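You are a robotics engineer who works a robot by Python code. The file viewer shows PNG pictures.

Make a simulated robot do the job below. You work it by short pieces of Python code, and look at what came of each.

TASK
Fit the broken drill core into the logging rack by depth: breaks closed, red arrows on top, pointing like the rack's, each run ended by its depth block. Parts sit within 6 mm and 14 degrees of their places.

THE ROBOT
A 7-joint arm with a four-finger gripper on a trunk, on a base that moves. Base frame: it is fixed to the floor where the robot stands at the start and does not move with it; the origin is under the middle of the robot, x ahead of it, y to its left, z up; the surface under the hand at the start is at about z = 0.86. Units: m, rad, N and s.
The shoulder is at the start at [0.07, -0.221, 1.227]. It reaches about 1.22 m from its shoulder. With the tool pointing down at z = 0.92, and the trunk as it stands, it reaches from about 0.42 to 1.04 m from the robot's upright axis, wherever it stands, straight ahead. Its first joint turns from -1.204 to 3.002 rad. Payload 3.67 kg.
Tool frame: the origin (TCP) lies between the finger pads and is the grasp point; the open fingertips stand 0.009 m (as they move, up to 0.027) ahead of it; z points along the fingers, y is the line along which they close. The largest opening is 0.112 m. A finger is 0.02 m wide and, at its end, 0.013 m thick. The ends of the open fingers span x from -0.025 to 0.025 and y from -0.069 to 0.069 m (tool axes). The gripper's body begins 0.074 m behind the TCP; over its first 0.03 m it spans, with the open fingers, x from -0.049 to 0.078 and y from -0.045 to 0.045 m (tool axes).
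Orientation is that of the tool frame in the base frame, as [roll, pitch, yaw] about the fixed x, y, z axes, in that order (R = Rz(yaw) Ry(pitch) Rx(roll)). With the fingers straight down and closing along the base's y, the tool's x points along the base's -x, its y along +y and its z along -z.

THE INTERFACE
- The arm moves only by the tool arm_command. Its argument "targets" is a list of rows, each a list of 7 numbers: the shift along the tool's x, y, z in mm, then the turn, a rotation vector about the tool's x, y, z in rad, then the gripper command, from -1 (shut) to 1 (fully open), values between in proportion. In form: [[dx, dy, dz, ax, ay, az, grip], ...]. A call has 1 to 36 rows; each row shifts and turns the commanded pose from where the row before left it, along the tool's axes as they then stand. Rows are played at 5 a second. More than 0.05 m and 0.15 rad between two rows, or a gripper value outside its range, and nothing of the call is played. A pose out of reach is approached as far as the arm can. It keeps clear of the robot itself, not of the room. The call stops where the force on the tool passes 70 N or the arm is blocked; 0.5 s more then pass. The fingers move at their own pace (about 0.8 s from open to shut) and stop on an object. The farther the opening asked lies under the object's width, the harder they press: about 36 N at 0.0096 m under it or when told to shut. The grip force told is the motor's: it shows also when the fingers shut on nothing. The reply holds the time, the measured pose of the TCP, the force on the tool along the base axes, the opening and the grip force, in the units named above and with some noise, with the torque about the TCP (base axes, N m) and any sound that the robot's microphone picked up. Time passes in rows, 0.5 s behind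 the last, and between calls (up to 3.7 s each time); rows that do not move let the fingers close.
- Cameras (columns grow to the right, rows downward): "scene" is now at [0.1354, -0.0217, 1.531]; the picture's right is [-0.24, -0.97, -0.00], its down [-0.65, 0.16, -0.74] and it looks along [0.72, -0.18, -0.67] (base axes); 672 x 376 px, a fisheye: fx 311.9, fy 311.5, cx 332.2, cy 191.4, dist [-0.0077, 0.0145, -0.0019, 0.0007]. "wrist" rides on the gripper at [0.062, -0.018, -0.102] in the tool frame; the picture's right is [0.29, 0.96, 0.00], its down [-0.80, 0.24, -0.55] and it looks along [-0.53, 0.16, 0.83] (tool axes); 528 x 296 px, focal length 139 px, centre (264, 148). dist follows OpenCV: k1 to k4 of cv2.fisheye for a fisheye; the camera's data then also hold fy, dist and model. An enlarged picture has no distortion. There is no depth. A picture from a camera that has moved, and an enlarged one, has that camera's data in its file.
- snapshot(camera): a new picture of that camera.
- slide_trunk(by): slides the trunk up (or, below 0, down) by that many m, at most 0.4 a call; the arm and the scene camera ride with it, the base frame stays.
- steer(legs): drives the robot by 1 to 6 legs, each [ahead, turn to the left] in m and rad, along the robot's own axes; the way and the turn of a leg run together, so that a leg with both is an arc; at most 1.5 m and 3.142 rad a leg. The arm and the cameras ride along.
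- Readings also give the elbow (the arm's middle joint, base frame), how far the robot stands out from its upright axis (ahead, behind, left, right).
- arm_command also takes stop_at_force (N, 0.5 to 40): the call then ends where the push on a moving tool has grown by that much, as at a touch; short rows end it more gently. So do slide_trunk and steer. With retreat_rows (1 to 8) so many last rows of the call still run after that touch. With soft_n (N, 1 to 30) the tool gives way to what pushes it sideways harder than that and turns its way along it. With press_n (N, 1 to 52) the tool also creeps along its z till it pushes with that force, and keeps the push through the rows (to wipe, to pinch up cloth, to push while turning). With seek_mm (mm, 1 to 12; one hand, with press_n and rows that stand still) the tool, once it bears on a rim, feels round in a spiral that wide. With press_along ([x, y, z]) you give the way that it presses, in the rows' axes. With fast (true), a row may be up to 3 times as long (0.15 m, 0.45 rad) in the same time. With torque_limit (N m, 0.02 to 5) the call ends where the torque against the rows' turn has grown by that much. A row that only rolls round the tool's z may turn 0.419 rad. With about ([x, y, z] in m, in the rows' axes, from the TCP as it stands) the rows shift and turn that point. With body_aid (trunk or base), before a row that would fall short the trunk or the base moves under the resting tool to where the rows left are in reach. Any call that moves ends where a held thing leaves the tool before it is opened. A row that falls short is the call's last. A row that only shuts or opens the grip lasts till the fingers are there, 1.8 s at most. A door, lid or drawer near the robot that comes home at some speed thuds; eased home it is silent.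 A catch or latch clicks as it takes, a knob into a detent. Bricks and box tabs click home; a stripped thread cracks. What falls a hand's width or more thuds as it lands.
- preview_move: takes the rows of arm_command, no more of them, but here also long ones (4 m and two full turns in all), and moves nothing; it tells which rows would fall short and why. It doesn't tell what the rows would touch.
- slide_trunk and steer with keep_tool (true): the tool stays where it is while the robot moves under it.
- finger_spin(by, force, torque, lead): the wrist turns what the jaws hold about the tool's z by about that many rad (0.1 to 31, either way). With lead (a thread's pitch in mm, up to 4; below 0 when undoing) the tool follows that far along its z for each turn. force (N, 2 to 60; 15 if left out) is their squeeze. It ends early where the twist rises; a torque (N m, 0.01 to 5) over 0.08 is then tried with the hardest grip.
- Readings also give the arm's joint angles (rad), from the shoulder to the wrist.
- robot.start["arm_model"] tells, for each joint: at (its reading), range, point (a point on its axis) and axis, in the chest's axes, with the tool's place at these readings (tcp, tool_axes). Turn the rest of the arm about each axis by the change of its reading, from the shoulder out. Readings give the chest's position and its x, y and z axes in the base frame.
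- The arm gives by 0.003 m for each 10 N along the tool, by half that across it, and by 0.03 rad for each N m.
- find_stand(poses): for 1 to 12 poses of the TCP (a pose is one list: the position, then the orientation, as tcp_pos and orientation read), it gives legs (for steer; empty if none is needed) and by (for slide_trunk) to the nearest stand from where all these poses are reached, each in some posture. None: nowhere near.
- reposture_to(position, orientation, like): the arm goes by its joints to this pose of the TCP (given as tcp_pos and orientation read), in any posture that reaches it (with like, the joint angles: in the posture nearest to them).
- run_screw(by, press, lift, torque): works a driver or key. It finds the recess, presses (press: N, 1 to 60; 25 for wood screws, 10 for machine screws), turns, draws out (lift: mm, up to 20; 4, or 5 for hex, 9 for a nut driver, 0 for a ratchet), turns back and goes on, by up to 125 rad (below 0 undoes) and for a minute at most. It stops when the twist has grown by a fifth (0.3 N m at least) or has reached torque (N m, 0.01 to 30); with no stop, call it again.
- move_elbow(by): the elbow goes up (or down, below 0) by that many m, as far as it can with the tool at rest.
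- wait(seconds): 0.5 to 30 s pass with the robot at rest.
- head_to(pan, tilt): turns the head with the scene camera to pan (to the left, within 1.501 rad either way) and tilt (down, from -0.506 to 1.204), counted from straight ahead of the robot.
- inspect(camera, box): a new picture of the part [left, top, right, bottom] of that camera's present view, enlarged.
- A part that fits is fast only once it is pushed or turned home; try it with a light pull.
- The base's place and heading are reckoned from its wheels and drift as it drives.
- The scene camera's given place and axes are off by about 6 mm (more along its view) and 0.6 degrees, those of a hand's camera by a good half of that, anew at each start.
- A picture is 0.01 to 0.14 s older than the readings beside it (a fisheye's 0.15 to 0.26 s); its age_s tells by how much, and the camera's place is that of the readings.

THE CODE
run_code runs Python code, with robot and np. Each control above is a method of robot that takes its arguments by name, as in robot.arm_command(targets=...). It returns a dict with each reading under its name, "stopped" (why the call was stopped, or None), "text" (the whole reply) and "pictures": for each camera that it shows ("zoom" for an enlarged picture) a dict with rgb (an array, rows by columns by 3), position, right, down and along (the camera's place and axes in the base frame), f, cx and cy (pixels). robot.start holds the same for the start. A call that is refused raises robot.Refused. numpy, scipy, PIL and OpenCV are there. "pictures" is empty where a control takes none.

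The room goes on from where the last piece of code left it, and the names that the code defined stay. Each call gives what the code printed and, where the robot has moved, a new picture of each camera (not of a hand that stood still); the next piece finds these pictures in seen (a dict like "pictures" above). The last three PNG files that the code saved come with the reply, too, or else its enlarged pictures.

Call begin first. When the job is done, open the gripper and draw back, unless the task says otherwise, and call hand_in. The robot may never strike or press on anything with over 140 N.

Request:
begin()

```text
The code runs in /workdir/runs/start0.
time_s: 0.0
tcp_pos: [0.4557, -0.5469, 1.1335]
orientation: [3.141, 0.0, -3.141]
contact_force: [0.4, -0.4, -1.0]
torque: [0.0, -0.01, 0.0]
width: 0.112
gripper_force: 0.1
joint angles: [2.854, 0.113, -0.728, 2.199, 0.178, -0.66, -0.869]
elbow: [0.2415, -0.3024, 1.7131]
trunk travel left (down, up): [-0.675, 0.165]
robot x, y, heading: [0.0016, 0.0012, -0.003]
stands out: [0.525, 0.28, 0.3, 0.626]
chest position: [0.0, -0.0011, 1.2267]
chest axes: [[1.0, 0.0, -0.0001], [0.0, 1.0, 0.0004], [0.0001, -0.0004, 1.0]]
head pan, tilt: [-0.243, 0.737]
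at 0 s; pictures: scene, wrist
```

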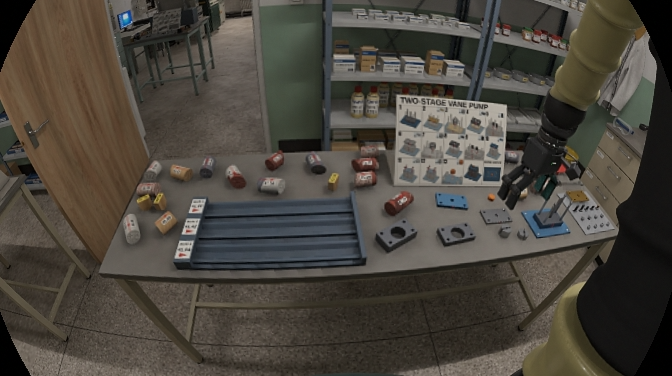

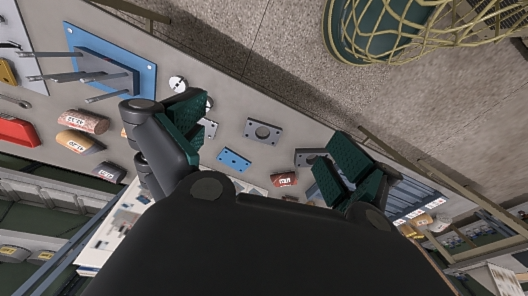

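```python
from PIL import Image
print(robot.start.keys())
print(robot.start['arm_model'])
for k,v in robot.start['pictures'].items():
    print(k,{a:b for a,b in v.items() if a!='rgb'})
def zoom(box,name,cam='scene'):
    r=robot.inspect(camera=cam,box=box)
    p=r['pictures']['zoom']
    Image.fromarray(p['rgb']).save(name+'.png')
    print(name,p['rgb'].shape,{a:b for a,b in p.items() if a!='rgb'})
    return p
z1=zoom([105,140,255,280],'z1')
z2=zoom([220,135,420,230],'z2')
z3=zoom([160,180,380,280],'z3')
```

```text
dict_keys(['stopped', 'text', 'time_s', 'tcp_pos', 'orientation', 'contact_force', 'torque', 'width', 'gripper_force', 'joint angles', 'elbow', 'trunk travel left (down, up)', 'robot x, y, heading', 'stands out', 'chest position', 'chest axes', 'head pan, tilt', 'pictures', 'arm_model'])
{'at': [2.85292, 0.11414, -0.72833, 2.19877, 0.17767, -0.65921, -0.86987], 'range': [[-1.15192, 2.96706], [-0.40143, 2.56563], [-2.56563, 2.56563], [0.03491, 2.51327], [-2.86234, 2.86234], [-2.00713, 2.00713], [-3.00197, 3.00197]], 'point': [[0.0699, -0.1356, 0.0002], [0.0699, -0.2209, 0.0002], [0.114, -0.2387, 0.1488], [0.2422, -0.3042, 0.4851], [0.3262, -0.3937, 0.3858], [0.4553, -0.5466, 0.1279], [0.4553, -0.5466, 0.0729]], 'axis': [[0.0, -1.0, 0.0004], [0.9587, -0.0001, -0.2846], [0.2827, -0.1136, 0.9525], [0.6623, 0.7414, -0.1082], [0.3954, -0.4685, -0.7901], [-0.7643, -0.6448, -0.0001], [0.0005, -0.0004, -1.0]], 'slides': [False, False, False, False, False, False, False], 'tcp': [0.4554, -0.5467, -0.0936], 'tool_axes': [[-1.0, 0.0001, -0.0005], [0.0001, 1.0, -0.0004], [0.0005, -0.0004, -1.0]]}
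scene {'position': array([ 0.1354, -0.0217,  1.531 ]), 'right': array([-2.400e-01, -9.708e-01, -4.000e-04]), 'down': array([-0.6521,  0.1615, -0.7408]), 'along': array([ 0.7192, -0.1776, -0.6718]), 'f': 311.9, 'cx': 332.2, 'cy': 191.4, 'fy': 311.5, 'dist': array([-0.0077,  0.0145, -0.0019,  0.0007]), 'model': 'fisheye', 'age_s': 0.21}
wrist {'position': array([ 0.3943, -0.5663,  1.2347]), 'right': array([-2.895e-01,  9.572e-01,  7.000e-04]), 'down': array([0.7968, 0.2405, 0.5544]), 'along': array([ 0.5305,  0.1611, -0.8323]), 'f': 138.7, 'cx': 264.0, 'cy': 148.0, 'age_s': 0.035}
z1 (672, 672, 3) {'position': array([ 0.1354, -0.0217,  1.531 ]), 'right': array([-2.400e-01, -9.708e-01, -4.000e-04]), 'down': array([-0.6521,  0.1615, -0.7408]), 'along': array([ 0.7192, -0.1776, -0.6718]), 'f': 1000.7, 'cx': 924.9, 'cy': 257.6, 'age_s': 0.21}
z2 (672, 672, 3) {'position': array([ 0.1354, -0.0217,  1.531 ]), 'right': array([-2.400e-01, -9.708e-01, -4.000e-04]), 'down': array([-0.6521,  0.1615, -0.7408]), 'along': array([ 0.7192, -0.1776, -0.6718]), 'f': 998.1, 'cx': 379.7, 'cy': 366.4, 'age_s': 0.21}
z3 (672, 672, 3) {'position': array([ 0.1354, -0.0217,  1.531 ]), 'right': array([-2.400e-01, -9.708e-01, -4.000e-04]), 'down': array([-0.6521,  0.1615, -0.7408]), 'along': array([ 0.7192, -0.1776, -0.6718]), 'f': 844.5, 'cx': 537.5, 'cy': 214.8, 'age_s': 0.21}
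at 0 s; pictures: z1.png, z2.png, z3.png
```

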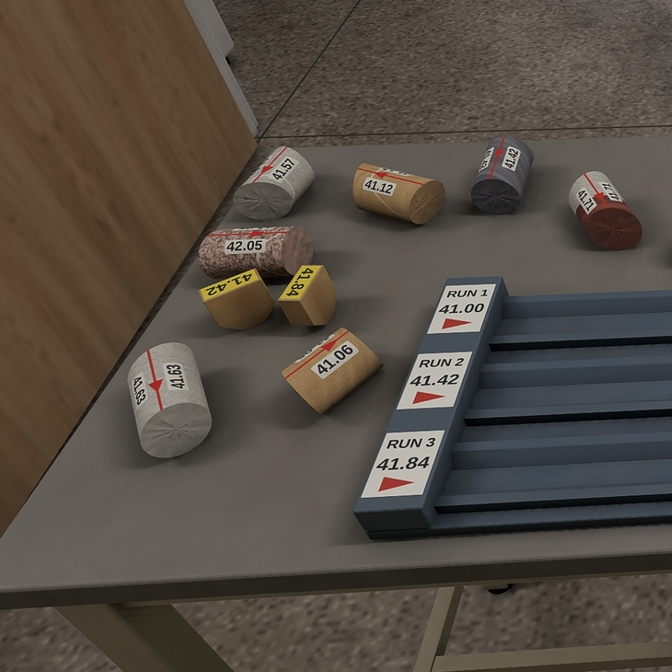

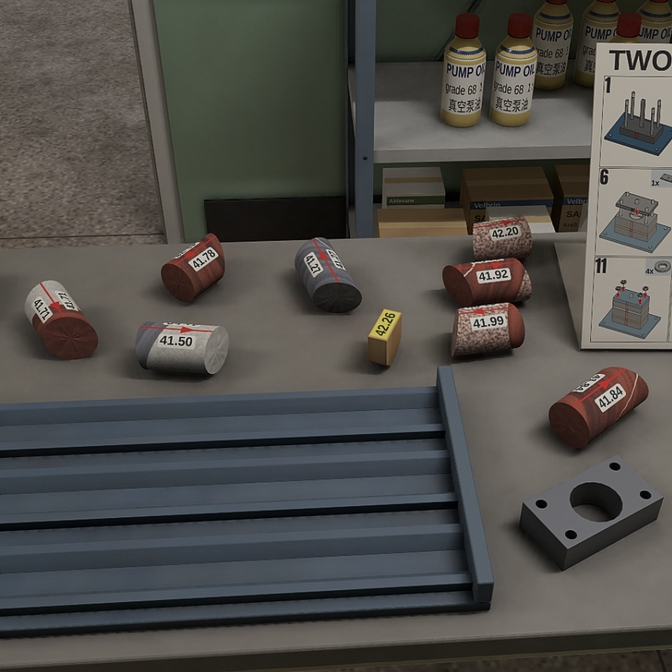

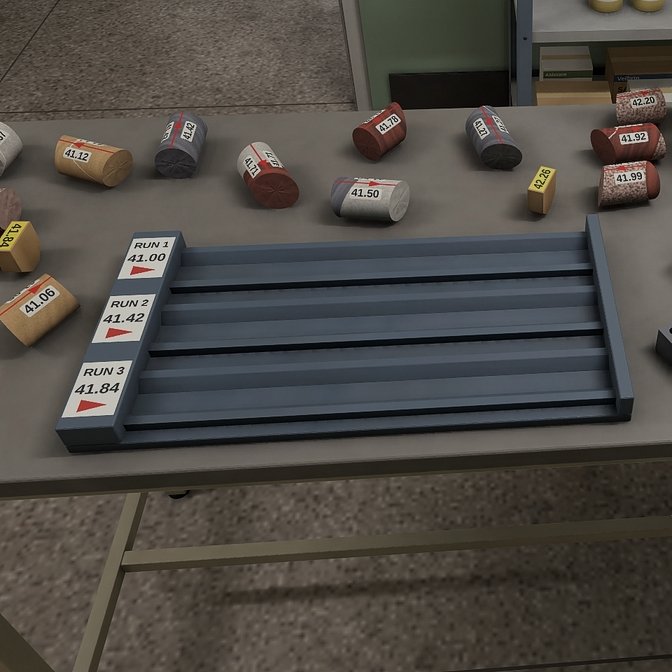

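```python
z1=zoom([480,130,630,250],'z1')
z2=zoom([0,80,150,200],'z2','wrist')
z3=zoom([370,90,520,260],'z3')
```

```text
z1 (672, 672, 3) {'position': array([ 0.1354, -0.0217,  1.531 ]), 'right': array([-2.400e-01, -9.708e-01, -4.000e-04]), 'down': array([-0.6521,  0.1615, -0.7408]), 'along': array([ 0.7192, -0.1776, -0.6718]), 'f': 732.6, 'cx': -376.3, 'cy': 340.9, 'age_s': 0.21}
z2 (296, 528, 3) {'position': array([ 0.3943, -0.5663,  1.2347]), 'right': array([-2.895e-01,  9.572e-01,  7.000e-04]), 'down': array([0.7968, 0.2405, 0.5544]), 'along': array([ 0.5305,  0.1611, -0.8323]), 'f': 342.0, 'cx': 651.2, 'cy': 167.7, 'age_s': 0.035}
z3 (672, 672, 3) {'position': array([ 0.1354, -0.0217,  1.531 ]), 'right': array([-2.400e-01, -9.708e-01, -4.000e-04]), 'down': array([-0.6521,  0.1615, -0.7408]), 'along': array([ 0.7192, -0.1776, -0.6718]), 'f': 1042.4, 'cx': -102.1, 'cy': 404.5, 'age_s': 0.21}
at 0 s; pictures: z1.png, z2.png, z3.png
```

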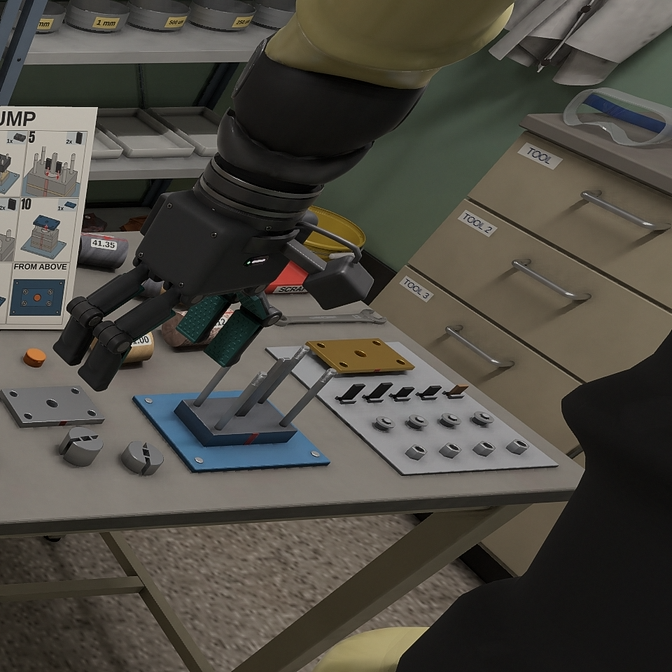

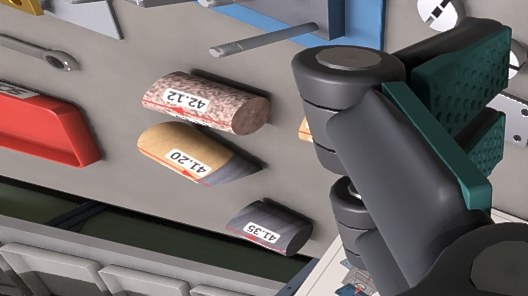

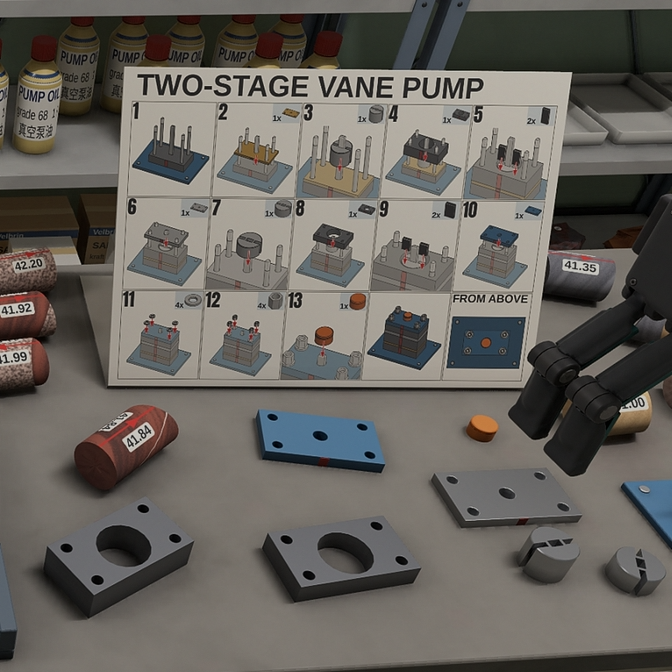

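```python
import cv2
from scipy.spatial.transform import Rotation as Rot
def proj(p,X):
    X=np.asarray(X,float); d=X-p['position']
    x=d@p['right']; y=d@p['down']; z=d@p['along']
    if p.get('model')=='fisheye':
        r=np.hypot(x,y); th=np.arctan2(r,z); k=p['dist']
        td=th*(1+k[0]*th**2+k[1]*th**4+k[2]*th**6+k[3]*th**8)
        s=td/np.maximum(r,1e-9)
        return np.stack([p['cx']+p['f']*x*s,p['cy']+p.get('fy',p['f'])*y*s],-1)
    z=np.where(z>1e-4,z,1e-4)
    return np.stack([p['cx']+p['f']*x/z,p['cy']+p['f']*y/z],-1)
def ray(p,uv):
    uv=np.asarray(uv,float)
    x=(uv[...,0]-p['cx'])/p['f']; y=(uv[...,1]-p['cy'])/p.get('fy',p['f'])
    if p.get('model')=='fisheye':
        td=np.hypot(x,y); th=td.copy(); k=p['dist']
        for i in range(10):
            th=td/(1+k[0]*th**2+k[1]*th**4+k[2]*th**6+k[3]*th**8)
        s=np.tan(th)/np.maximum(td,1e-9); x=x*s;y=y*s
    d=x[...,None]*p['right']+y[...,None]*p['down']+p['along']
    return d/np.linalg.norm(d,axis=-1,keepdims=True)
def onz(p,uv,z):
    d=ray(p,uv); t=(z-p['position'][2])/d[...,2]
    return p['position']+d*t[...,None]
def ortho(p,xr,yr,z,res=0.001,grid=0.05):
    # picture: up=+x, right=-y
    xs=np.arange(xr[1],xr[0],-res); ys=np.arange(yr[1],yr[0],-res)
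    X,Y=np.meshgrid(xs,ys,indexing='ij')
    uv=proj(p,np.stack([X,Y,np.full_like(X,z)],-1)).astype(np.float32)
    im=cv2.remap(p['rgb'],uv[...,0],uv[...,1],cv2.INTER_CUBIC)
    if grid: im=drawgrid(im,xr,yr,res,grid)
    return im
def drawgrid(im,xr,yr,res,grid):
    im=np.ascontiguousarray(im); ov=im.copy()
    for x in np.arange(np.ceil(xr[0]/grid)*grid,xr[1],grid):
        r=int(round((xr[1]-x)/res)); cv2.line(ov,(0,r),(im.shape[1],r),(0,255,255),1)
    for y in np.arange(np.ceil(yr[0]/grid)*grid,yr[1],grid):
        c=int(round((yr[1]-y)/res)); cv2.line(ov,(c,0),(c,im.shape[0]),(0,255,255),1)
    im=cv2.addWeighted(im,0.75,ov,0.25,0)
    for x in np.arange(np.ceil(xr[0]/grid)*grid,xr[1],grid):
        r=int(round((xr[1]-x)/res)); cv2.putText(im,'%.2f'%x,(0,r-2),cv2.FONT_HERSHEY_SIMPLEX,0.35,(255,255,0),1,cv2.LINE_AA)
    for y in np.arange(np.ceil(yr[0]/grid)*grid,yr[1],grid):
        c=int(round((yr[1]-y)/res)); cv2.putText(im,'%.2f'%y,(c+1,10),cv2.FONT_HERSHEY_SIMPLEX,0.35,(255,255,0),1,cv2.LINE_AA)
    return im
def save(im,name): Image.fromarray(np.ascontiguousarray(im)).save(name+'.png')
s0=robot.start['pictures']['scene']
save(ortho(s0,(0.3,1.15),(-1.1,0.6),0.86,0.0012,0.1),'top')
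```

```text
at 0 s; pictures: top.png
```

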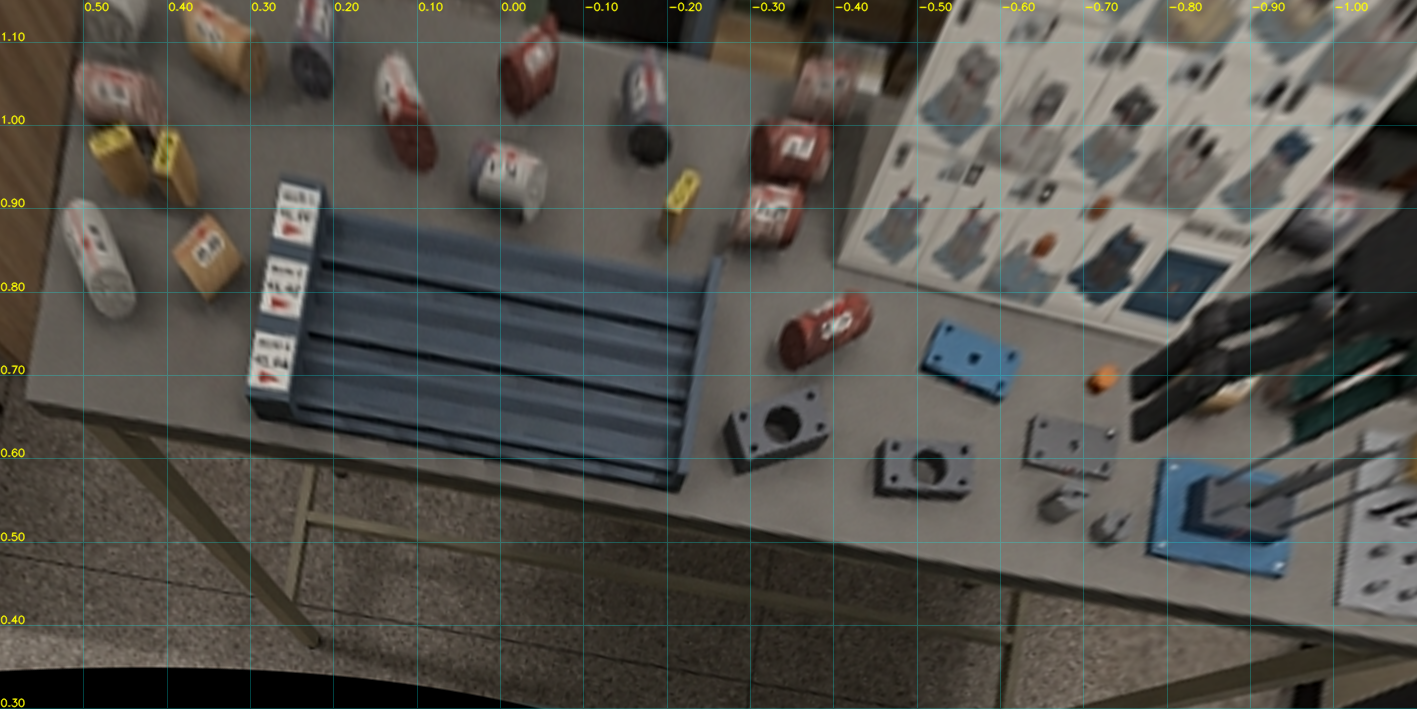

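```python
class S: pass
st=S(); st.r=robot.start; st.grip=1.0
def upd(r):
    if 'tcp_pos' in r: st.r=r
    return r
def pose():
    return np.array(st.r['tcp_pos'],float), Rot.from_euler('xyz',st.r['orientation']).as_matrix()
def Rdown(yawx,roll=0.0,pitch=0.0):
    # tool z down, tool x at heading yawx (rad); roll about tool x, pitch about tool y
    x=np.array([np.cos(yawx),np.sin(yawx),0]); z=np.array([0,0,-1.]); y=np.cross(z,x)
    R=np.stack([x,y,z],1)
    return R@Rot.from_rotvec([roll,0,0]).as_matrix()@Rot.from_rotvec([0,pitch,0]).as_matrix()
def rows_to(p0,R0,p1,R1,grip,step=0.04,astep=0.12,rv=None):
    if rv is None: rv=Rot.from_matrix(R0.T@R1).as_rotvec()
    n=int(max(1,np.ceil(np.linalg.norm(p1-p0)/step-1e-9),np.ceil(np.linalg.norm(rv)/astep-1e-9)))
    rows=[];R=R0.copy(); d=(p1-p0)/n
    for i in range(n):
        rows.append(list(map(float,R.T@d*1000))+list(map(float,rv/n))+[float(grip)])
        R=R@Rot.from_rotvec(rv/n).as_matrix()
    return rows
def brief(r=None):
    r=r or st.r
    R=Rot.from_euler('xyz',r['orientation']).as_matrix()
    print('t',r['time_s'],'tcp',np.round(r['tcp_pos'],4),'yawx %.1f'%np.degrees(np.arctan2(R[1,0],R[0,0])),'z',np.round(R[:,2],3),'F',r['contact_force'],'w',r['width'],'gf',r['gripper_force'],'stop',r['stopped'])
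def goto(p=None,R=None,grip=None,step=0.04,astep=0.12,quiet=False,rv=None,**kw):
    p0,R0=pose()
    p=p0 if p is None else np.array(p,float); R=R0 if R is None else R
    if grip is not None: st.grip=grip
    rows=rows_to(p0,R0,p,R,st.grip,step,astep,rv)
    for i in range(0,len(rows),36):
        r=upd(robot.arm_command(targets=rows[i:i+36],**kw))
        if r['stopped']: break
    if not quiet or r['stopped']: brief()
    return r
def prev(p,R):
    p0,R0=pose()
    rows=rows_to(p0,R0,np.array(p,float),R,st.grip,0.1,0.3)
    r=robot.preview_move(targets=rows); print(r['text']); return r
prev([0.6,-0.1,1.15],Rdown(np.radians(170)))
r=goto([0.6,-0.1,1.15],Rdown(np.radians(170)))
print(r['text'])
```

```text
every row is in reach
t 3.5 tcp [ 0.6013 -0.0997  1.1485] yawx 170.2 z [-0.002 -0.    -1.   ] F [0.8, 0.4, -0.1] w 0.112 gf 0.1 stop None
time_s: 3.5
tcp_pos: [0.6013, -0.0997, 1.1485]
orientation: [-3.141, -0.002, 2.97]
contact_force: [0.8, 0.4, -0.1]
torque: [0.01, 0.0, -0.02]
width: 0.112
gripper_force: 0.1
joint angles: [2.845, -0.206, 0.129, 2.093, 0.234, -0.74, 0.185]
elbow: [0.2572, -0.1085, 1.6993]
joints allow a turn about the tool's z of: [0.175, -4.363]
trunk travel left (down, up): [-0.675, 0.165]
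robot x, y, heading: [0.0016, 0.0012, -0.003]
stands out: [0.658, 0.28, 0.3, 0.301]
chest position: [0.0, -0.0012, 1.2262]
chest axes: [[1.0, 0.0001, -0.0001], [-0.0001, 1.0, 0.0005], [0.0001, -0.0005, 1.0]]
head pan, tilt: [-0.243, 0.737]
at 4 s; pictures: scene, wrist
```

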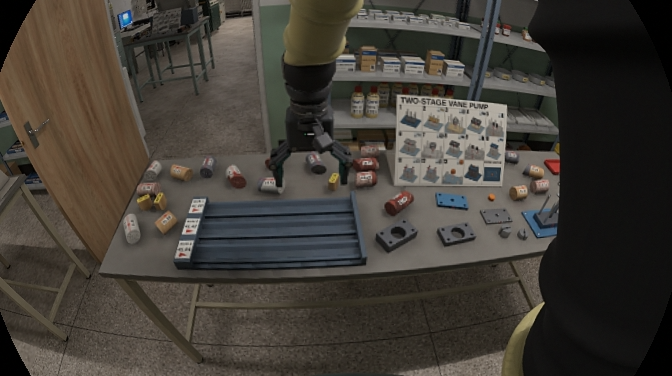

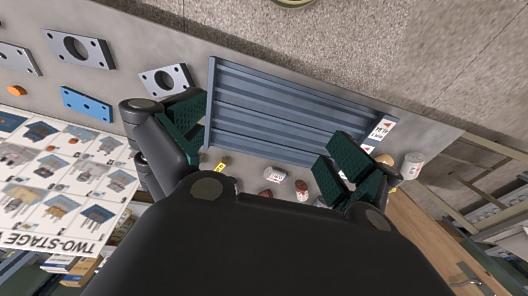

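```python
z1=zoom([180,40,300,160],'z1','wrist')
z2=zoom([490,140,570,220],'z2')
z3=zoom([310,185,390,275],'z3')
for yaw in (80,-100,-10,120,-150):
    print(yaw); prev([0.6,-0.1,1.15],Rdown(np.radians(yaw)))
```

```text
z1 (296, 528, 3) {'position': array([ 0.538 , -0.1068,  1.2498]), 'right': array([-0.1183,  0.993 ,  0.0011]), 'down': array([0.8286, 0.0981, 0.5513]), 'along': array([ 0.5473,  0.0661, -0.8343]), 'f': 342.0, 'cx': 323.2, 'cy': 266.4, 'age_s': 0.028}
z2 (672, 672, 3) {'position': array([ 0.1353, -0.0218,  1.5306]), 'right': array([-2.400e-01, -9.708e-01, -5.000e-04]), 'down': array([-0.652 ,  0.1616, -0.7408]), 'along': array([ 0.7192, -0.1775, -0.6717]), 'f': 1633.2, 'cx': -906.4, 'cy': 412.4, 'age_s': 0.203}
z3 (672, 672, 3) {'position': array([ 0.1353, -0.0218,  1.5306]), 'right': array([-2.400e-01, -9.708e-01, -5.000e-04]), 'down': array([-0.652 ,  0.1616, -0.7408]), 'along': array([ 0.7192, -0.1775, -0.6717]), 'f': 2245.0, 'cx': 202.4, 'cy': 47.0, 'age_s': 0.203}
80
every row is in reach
-100
every row is in reach
-10
every row is in reach
120
every row is in reach
-150
every row is in reach
at 4 s; pictures: scene, wrist, z1.png, z2.png, z3.png
```

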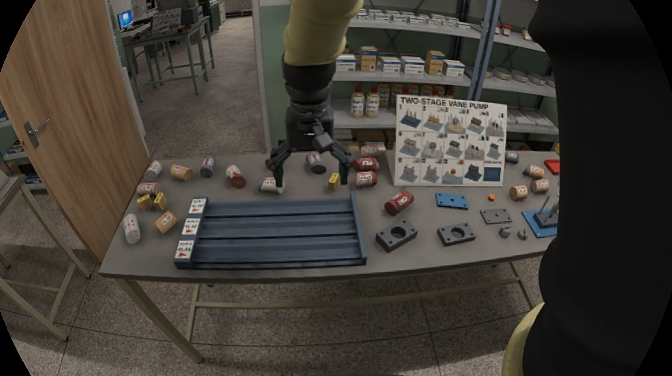

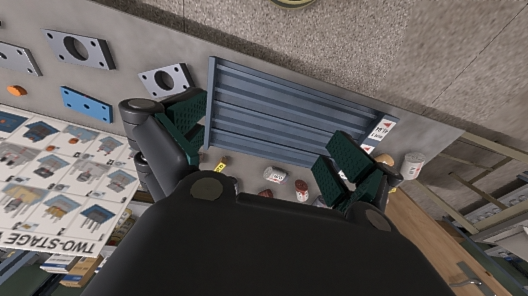

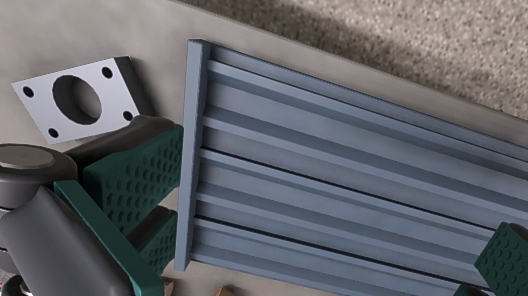

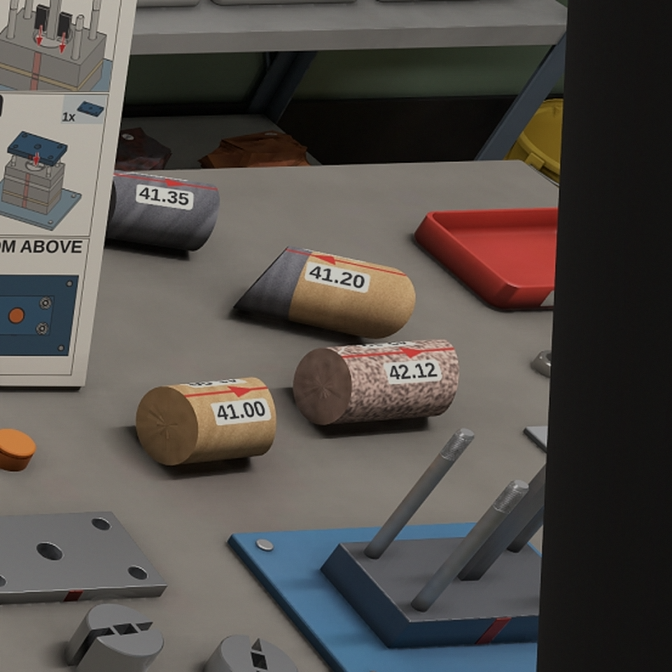

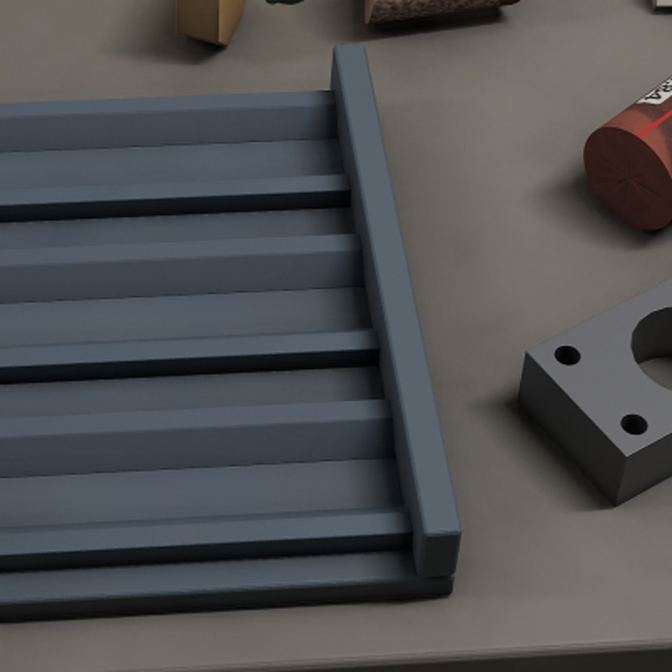

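```python
ims=[]
for pan,tilt in ((-1.1,1.1),(0,1.2),(1.0,0.95)):
    r=upd(robot.head_to(pan=pan,tilt=tilt)); ims.append(robot.snapshot(camera='scene')['pictures']['scene'])
for i,p in enumerate(ims):
    save(cv2.resize(p['rgb'],None,fx=1.5,fy=1.5),'h%d'%i)
print(onz(z2,np.array([[205,415],[378,380],[335,292],[160,210]]),0.884))
```

```text
[[ 0.66820214 -0.8265463   0.884     ]
 [ 0.66976648 -0.95046669  0.884     ]
 [ 0.74773356 -0.99287178  0.884     ]
 [ 0.85218862 -0.9483291   0.884     ]]
at 8 s; pictures: scene, wrist, h0.png, h1.png, h2.png
```

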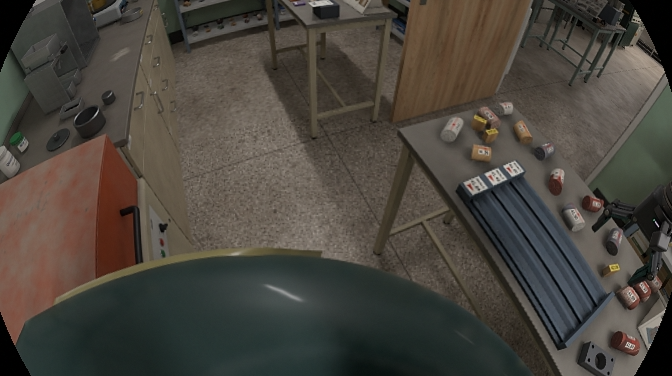

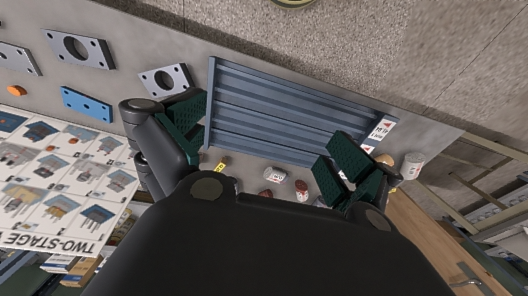

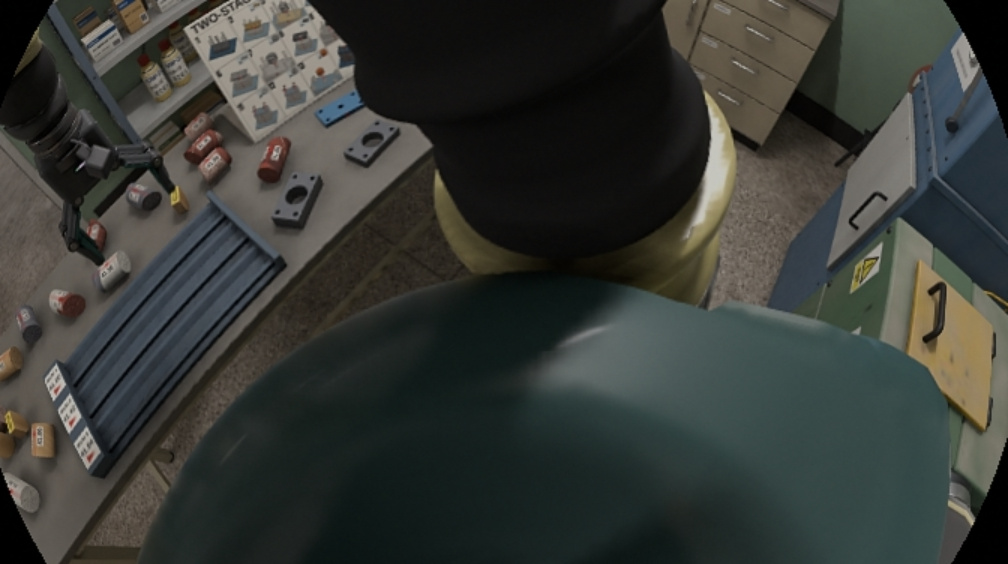

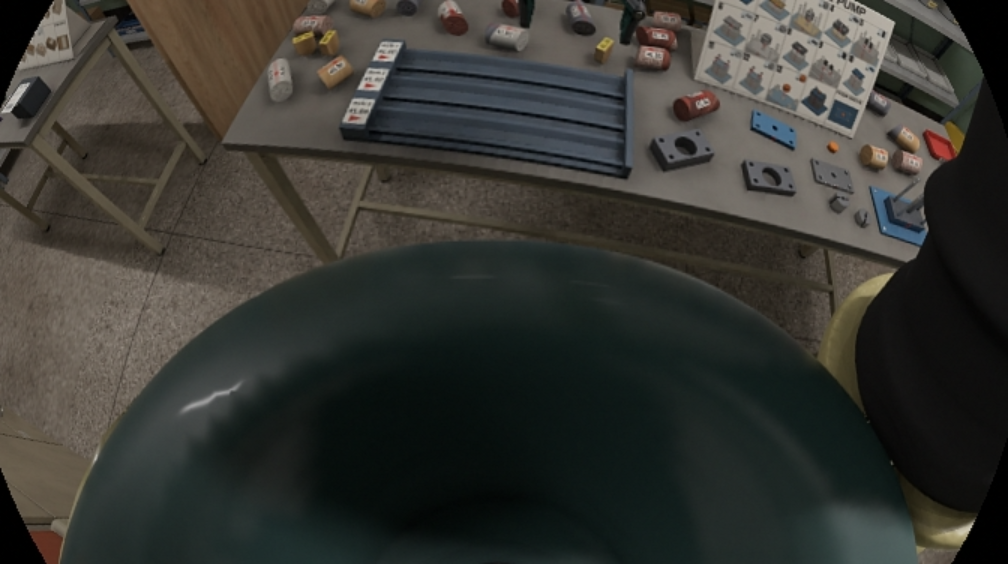

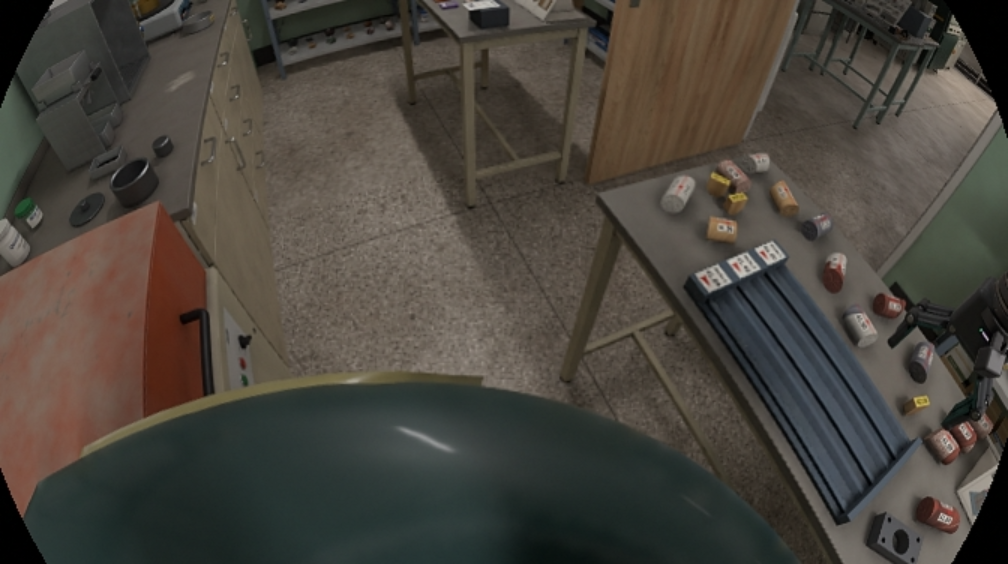

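```python
upd(robot.head_to(pan=-0.2,tilt=0.8))
def P(p,yaw): return list(map(float,p))+list(map(float,Rot.from_matrix(Rdown(np.radians(yaw))).as_euler('xyz')))
A=[P([0.668,-0.827,0.9],80),P([0.67,-0.95,0.9],80),P([0.748,-0.993,0.9],-130),P([0.852,-0.948,0.9],70),P([0.852,-0.948,1.1],70),P([0.85,0.17,0.9],80),P([0.85,0.17,1.05],80),P([0.7,-0.17,0.9],80)]
print(robot.find_stand(poses=A)['text'])
B=[P([1.13,0.47,0.9],80),P([1.13,0.47,1.05],80),P([0.83,0.48,0.9],0),P([1.03,-0.39,0.9],80),P([1.03,-0.39,1.05],80),P([0.62,-0.19,0.9],80),P([0.69,0.2,0.9],80),P([0.62,-0.1,0.9],80)]
print(robot.find_stand(poses=B)['text'])
print(robot.find_stand(poses=A[:5]+B[:3])['text'])
```

```text
legs: [[0.0, -0.588], [0.2704, 0.0], [0.0, 0.588]]
by: 0.0
legs: [[0.0, 0.895], [0.4802, 0.0], [0.0, -0.895]]
by: 0.1
legs: [[0.525, 0.0], [0.0, 0.262]]
by: 0.0
at 10 s; pictures: scene, wrist
```

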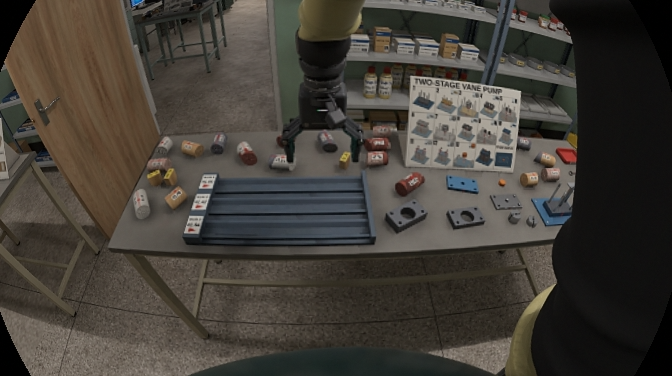

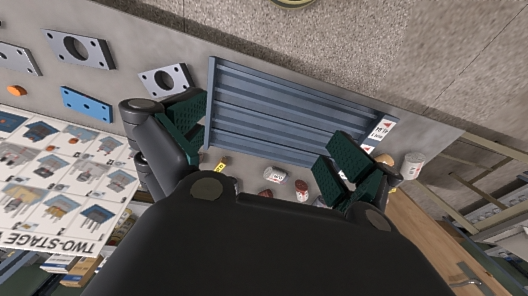

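```python
w0=robot.start['pictures']['wrist']
R_=Rot.from_euler('xyz',robot.start['orientation']).as_matrix()
CAMP=R_.T@(w0['position']-np.array(robot.start['tcp_pos'])); CAMR=R_.T@np.stack([w0['right'],w0['down'],w0['along']],1)
print(CAMP,CAMR)
cal=S(); cal.dp=np.zeros(3); cal.dr=np.zeros(3)
def fix(p,dp=None,dr=None):
    dp=cal.dp if dp is None else dp; dr=cal.dr if dr is None else dr
    p=p.get('raw',p)
    Rc=np.stack([p['right'],p['down'],p['along']],1)
    U,_,Vt=np.linalg.svd(Rc); Rc=U@Vt
    q=dict(p); q['raw']=p; q['position']=p['position']+Rc@dp
    Rn=Rc@Rot.from_rotvec(dr).as_matrix()
    q['right'],q['down'],q['along']=Rn[:,0],Rn[:,1],Rn[:,2]
    return q
def wcam():
    p,R=pose(); Rc=R@CAMR
    return dict(position=p+R@CAMP,right=Rc[:,0],down=Rc[:,1],along=Rc[:,2],f=138.7,cx=264.,cy=148.)
def wz(X,mag=3.0,name=None):
    uv=proj(wcam(),X); hw=264/mag; hh=148/mag
    cx=np.clip(uv[0],hw,528-hw); cy=np.clip(uv[1],hh,296-hh)
    box=[int(round(cx-hw)),int(round(cy-hh)),int(round(cx+hw)),int(round(cy+hh))]
    p=robot.inspect(camera='wrist',box=box)['pictures']['zoom']
    p=dict(p); p['tool']=pose()
    if name: save(p['rgb'],name)
    return fix(p)
H=np.array([0.755,0.25,0.90])
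views=[]
def viewat(X,yaw,h,off=0.04,roll=0,pitch=0,side=0.0):
    R=Rdown(np.radians(yaw),roll,pitch)
    p=np.array(X)-R@np.array([off,side,h])
    r=goto(p,R,quiet=True)
    upd(robot.wait(seconds=0.6))
    brief(); print(st.r['joint angles'])
viewat(H,170,0.14)
views.append(wz(H,2.0,'a'))
viewat(H,80,0.14)
views.append(wz(H,2.0,'b'))
print(st.r['text'])
```

```text
[ 0.06141149 -0.01930363 -0.10121146] [[ 2.88932661e-01 -7.96942393e-01 -5.30595383e-01]
 [ 9.57371652e-01  2.40356256e-01  1.60292275e-01]
 [-1.32610310e-04 -5.54257649e-01  8.32395144e-01]]
t 13.6 tcp [0.7947 0.243  1.0433] yawx 169.5 z [ 0.001  0.    -1.   ] F [0.1, -0.7, -0.6] w 0.112 gf 0.1 stop None
[2.187, -0.281, 0.62, 1.225, -0.417, -1.018, 0.998]
t 18.1 tcp [0.7496 0.2078 1.0389] yawx 80.0 z [ 0.002 -0.004 -1.   ] F [0.0, 0.9, 0.4] w 0.112 gf 0.2 stop None
[2.307, -0.281, 0.559, 1.429, -0.312, -0.89, 2.522]
time_s: 18.1
tcp_pos: [0.7496, 0.2078, 1.0389]
orientation: [3.139, 0.004, 1.397]
contact_force: [0.0, 0.9, 0.4]
mean force: [0.0, 0.07, 0.34]
torque: [0.0, -0.02, 0.01]
width: 0.112
gripper_force: 0.2
joint angles: [2.307, -0.281, 0.559, 1.429, -0.312, -0.89, 2.522]
elbow: [0.4592, -0.0603, 1.5344]
trunk travel left (down, up): [-0.675, 0.165]
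robot x, y, heading: [0.0016, 0.0012, -0.003]
stands out: [0.829, 0.28, 0.3, 0.305]
chest position: [-0.0003, -0.0004, 1.2275]
chest axes: [[1.0, 0.0, -0.0002], [0.0, 1.0, 0.0001], [0.0002, -0.0001, 1.0]]
head pan, tilt: [-0.202, 0.799]
at 18 s; pictures: scene, wrist, a.png, b.png
```

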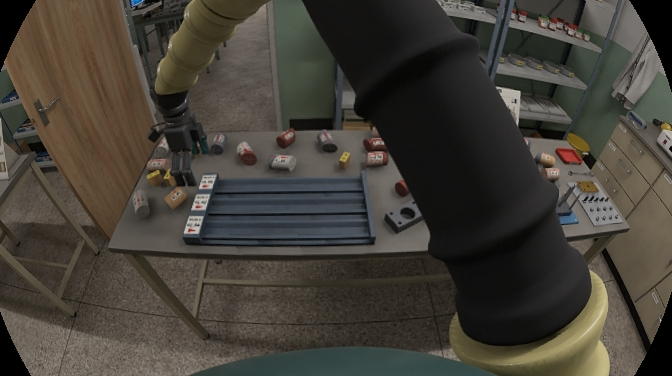

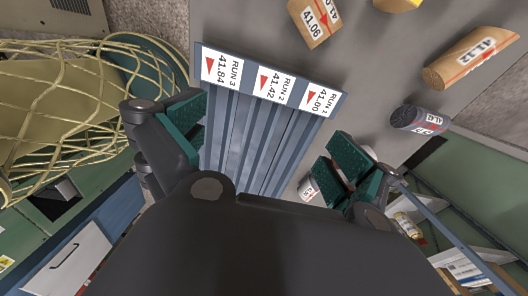

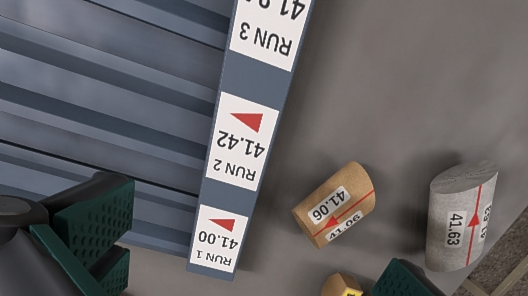

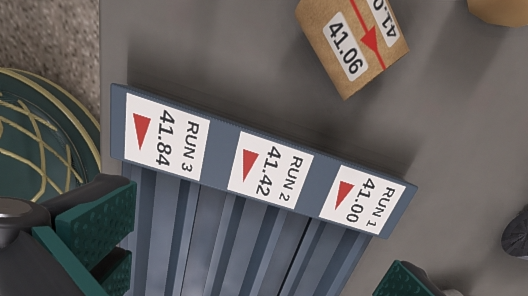

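```python
def snapw():
    p=dict(robot.snapshot(camera='wrist')['pictures']['wrist']); p['tool']=pose(); return fix(p)
for a in [(80,0.08,0.0,0,0),(90,0.16,0.0,0,-0.3),(125,0.12,0.04,0.2,0),(170,0.16,0.06,0,0.2),(215,0.12,0.04,-0.2,0),(260,0.14,0.04,0,0),(260,0.09,0.0,0,0),(305,0.2,0.05,0,0),(345,0.16,0.06,0,0)]:
    viewat(H,a[0],a[1],a[2],a[3],a[4])
    views.append(wz(H,1.7))
def tile(ims,nc=3):
    h=max(i.shape[0] for i in ims); w=max(i.shape[1] for i in ims)
    nr=-(-len(ims)//nc); o=np.zeros((nr*h,nc*w,3),np.uint8)
    for k,i in enumerate(ims): o[k//nc*h:k//nc*h+i.shape[0],k%nc*w:k%nc*w+i.shape[1]]=i
    return o
save(tile([v['rgb'] for v in views[2:]]),'a')
```

```text
t 19.6 tcp [0.753  0.2522 0.9828] yawx 79.9 z [-0.002  0.003 -1.   ] F [1.2, 0.6, 0.7] w 0.112 gf 0.1 stop None
[2.204, -0.353, 0.546, 1.333, -0.319, -0.871, 2.553]
t 23.1 tcp [0.7542 0.298  1.053 ] yawx 90.0 z [-0.001 -0.295 -0.956] F [0.7, 0.3, 0.3] w 0.112 gf 0.0 stop None
[1.946, -0.281, 1.056, 1.063, -1.047, -1.532, 2.733]
t 25.4 tcp [0.7984 0.2294 1.0157] yawx 125.2 z [-0.161 -0.119 -0.98 ] F [-0.3, 0.2, 0.0] w 0.112 gf 0.1 stop None
[1.813, -0.103, 1.155, 1.054, -1.049, -1.51, 1.993]
t 28.4 tcp [0.8447 0.2343 1.0447] yawx 169.7 z [-0.196  0.036 -0.98 ] F [1.0, 1.1, -0.7] w 0.112 gf 0.0 stop None
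[1.738, -0.087, 1.311, 0.897, -1.086, -1.552, 1.115]
t 30.9 tcp [0.8035 0.2525 1.0179] yawx -144.7 z [-0.111  0.161 -0.981] F [0.3, -0.3, 0.4] w 0.112 gf 0.0 stop None
[1.689, 0.023, 1.391, 1.166, -1.215, -1.361, 0.478]
t 33.3 tcp [0.7593 0.2899 1.0393] yawx -100.0 z [ 0.001  0.005 -1.   ] F [-0.9, 0.2, -0.2] w 0.112 gf 0.1 stop None
[1.751, -0.059, 1.389, 1.232, -1.337, -1.447, -0.134]
t 34.8 tcp [0.7582 0.249  0.991 ] yawx -100.2 z [-0.007 -0.005 -1.   ] F [0.2, -0.3, 0.6] w 0.112 gf 0.0 stop None
[1.719, 0.012, 1.34, 1.323, -1.363, -1.396, -0.12]
t 37.3 tcp [0.7249 0.292  1.0985] yawx -54.9 z [ 0.004 -0.001 -1.   ] F [-0.2, -0.3, -0.3] w 0.112 gf 0.0 stop None
[1.803, -0.038, 1.459, 1.311, -1.318, -1.517, -0.855]
t 39.5 tcp [0.6961 0.2644 1.0599] yawx -15.0 z [-0.     0.007 -1.   ] F [-0.2, 0.5, 0.4] w 0.112 gf 0.0 stop None
[1.74, 0.037, 1.482, 1.463, -1.393, -1.503, -1.466]
at 39 s; pictures: scene, wrist, a.png
```

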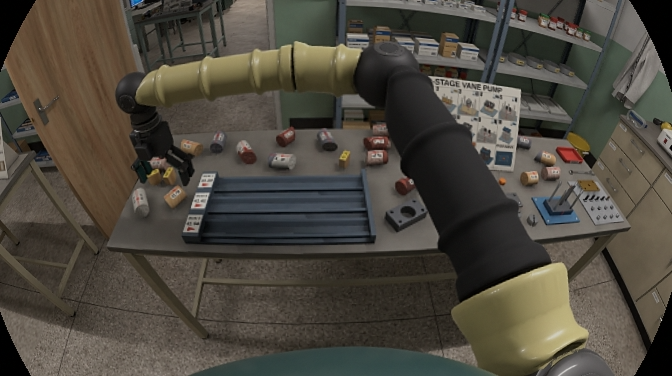

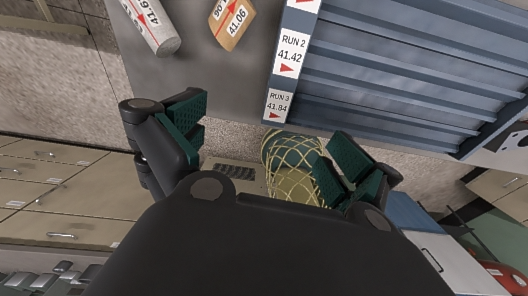

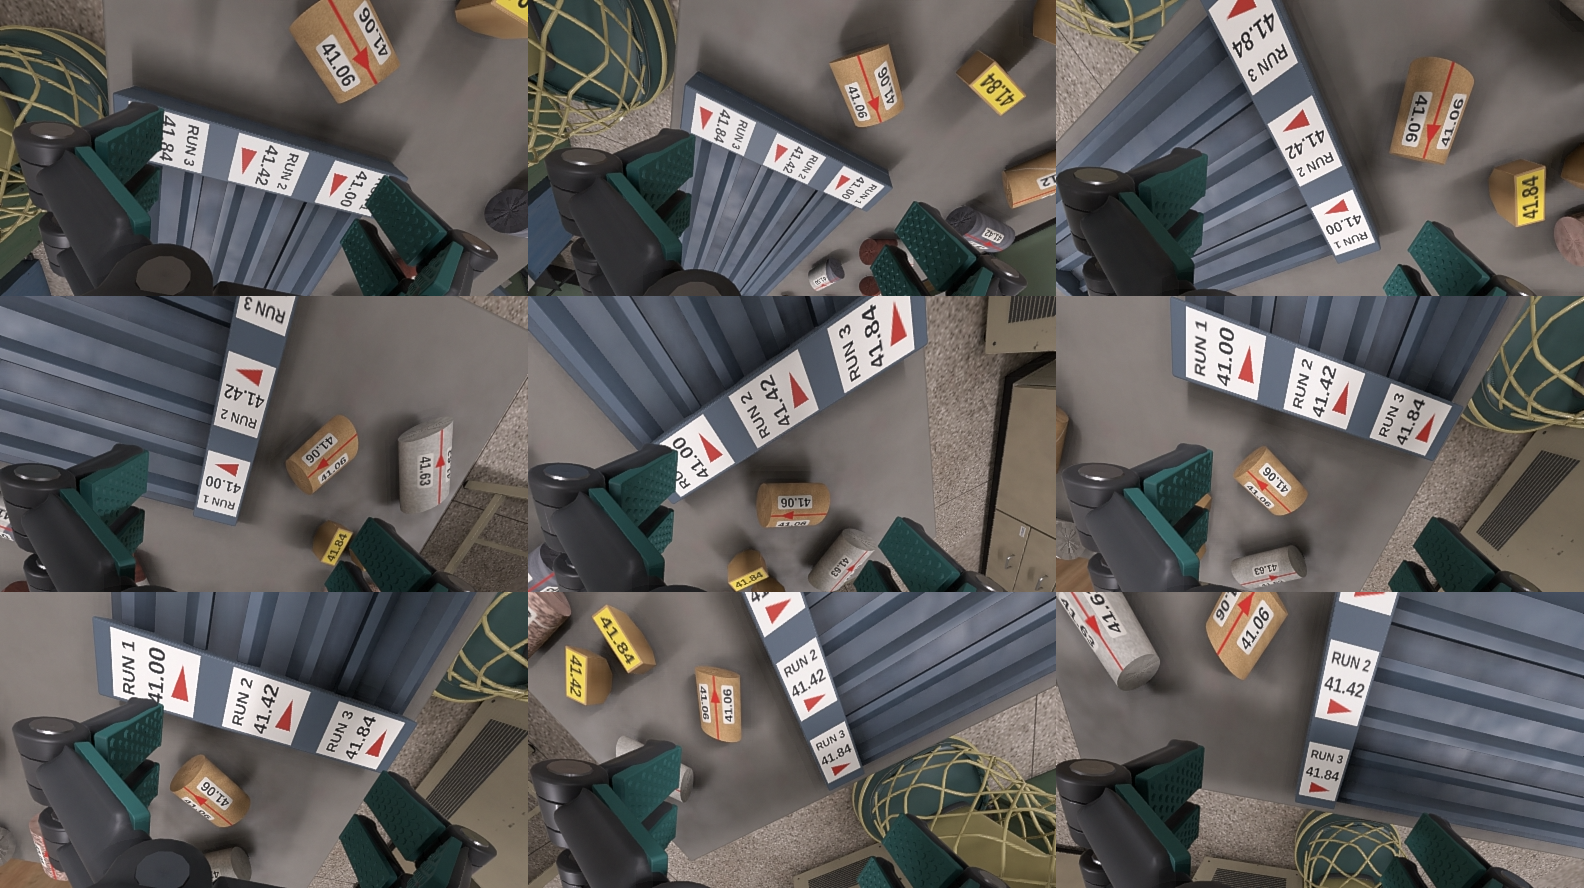

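```python
from scipy.optimize import least_squares
print(st.r['elbow'])
def redness(rgb):
    f=rgb.astype(float); return (f[...,0]-np.maximum(f[...,1],f[...,2]))/(f[...,0]+15)
def redblobs(p,thr=0.33,amin=25):
    m=(redness(p['rgb'])>thr).astype(np.uint8)
    n,lab,stt,cen=cv2.connectedComponentsWithStats(m)
    out=[]
    for i in range(1,n):
        x,y,w,h,a=stt[i]
        if a<amin or x==0 or y==0 or x+w>=m.shape[1] or y+h>=m.shape[0]: continue
        out.append(np.argwhere(lab==i)[:,::-1].astype(float))
    return out
def tri_obs(p,guess,z,tol=0.015):
    res={}
    for b in redblobs(p):
        W=onz(p,b+0.5,z)
        # area weights
        d=(W-p['position'])@p['along']; wt=d**3
        c=(W*wt[:,None]).sum(0)/wt.sum()
        k=np.argmin(np.linalg.norm(guess[:,:2]-c[:2],axis=1))
        if np.linalg.norm(guess[k,:2]-c[:2])<tol and np.ptp(W[:,0])<0.04: res[k]=(proj(p,c),c,len(b))
    return res
for b in redblobs(views[1]): print(len(b),onz(views[1],b.mean(0),0.9))
for b in redblobs(views[7]): print(len(b),onz(views[7],b.mean(0),0.9))
```

```text
[0.5839, -0.2048, 1.3039]
303 [0.66132068 0.25235744 0.9       ]
254 [0.74281933 0.2387162  0.9       ]
206 [0.82420747 0.22521154 0.9       ]
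268 [0.82088647 0.218056   0.9       ]
218 [0.73915633 0.23174356 0.9       ]
179 [0.65764367 0.24555459 0.9       ]
174 [0.80361751 0.31824948 0.9       ]
27 [0.79316863 0.44140702 0.9       ]
at 39 s; pictures: none, as the robot has not moved
```

```python
G=np.array([[0.8225,0.2215,0.9],[0.741,0.235,0.9],[0.6595,0.249,0.9]])
obs=[]
for i,v in enumerate(views):
    o=tri_obs(v,G,0.9)
    for k in o: obs.append((i,k,o[k][0]))
print(len(obs))
def res(x):
    T=x[6:15].reshape(3,3); out=[]
    for i,k,uv in obs:
        v=fix(views[i],x[:3],x[3:6]); d=(T[k]-v['position'])@v['along']
        out+=list((proj(v,T[k])-uv)/v['f']*d/0.0004)
    out+=list(x[:3]/0.004)+list(x[3:6]/0.007)
    return np.array(out)
s=least_squares(res,np.r_[np.zeros(6),G.ravel()],x_scale=0.001,loss='soft_l1')
print(np.round(s.x[:6],4)); print(np.round(s.x[6:].reshape(3,3),4))
rr=res(s.x)[:-6].reshape(-1,2)*0.4
for (i,k,uv),e in zip(obs,rr): print(i,k,np.round(e,2))
C=np.linalg.inv(s.jac.T@s.jac); print(np.round(np.sqrt(np.diag(C)),4))
```

```text
28
[-0.0006  0.0023 -0.0078 -0.0179 -0.0206  0.0161]
[[0.8233 0.2191 0.9027]
 [0.74   0.2352 0.9023]
 [0.6568 0.2513 0.9023]]
0 1 [-0.06  0.96]
0 0 [0.09 1.02]
1 2 [ 0.07 -0.32]
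1 1 [-0.06 -0.2 ]
1 0 [0.26 0.14]
2 1 [-0.09  0.16]
2 0 [-0.27  0.73]
3 2 [-0.24  0.11]
3 1 [-0.29 -0.04]
3 0 [-0.32 -0.36]
4 1 [ 0.28 -0.5 ]
4 0 [ 0.2  -0.51]
5 1 [-0.26 -0.26]
5 0 [-0.26  0.08]
6 2 [-0.09  1.12]
6 1 [-0.28  1.15]
6 0 [-0.07  0.91]
7 0 [ 0.48 -0.36]
7 1 [ 0.63 -0.34]
7 2 [ 0.88 -0.3 ]
8 0 [ 0.07 -0.13]
8 1 [-0.12 -0.11]
8 2 [ 0.01 -0.19]
9 0 [-0.31  0.17]
9 1 [0.14 0.62]
9 2 [0.11 0.53]
10 1 [ 0.06 -0.77]
10 2 [ 0.12 -1.02]
[0.0009 0.0008 0.0017 0.0032 0.0046 0.0033 0.0004 0.0004 0.001  0.0002
 0.0002 0.0009 0.0005 0.0005 0.0009]
at 39 s; pictures: none, as the robot has not moved
```

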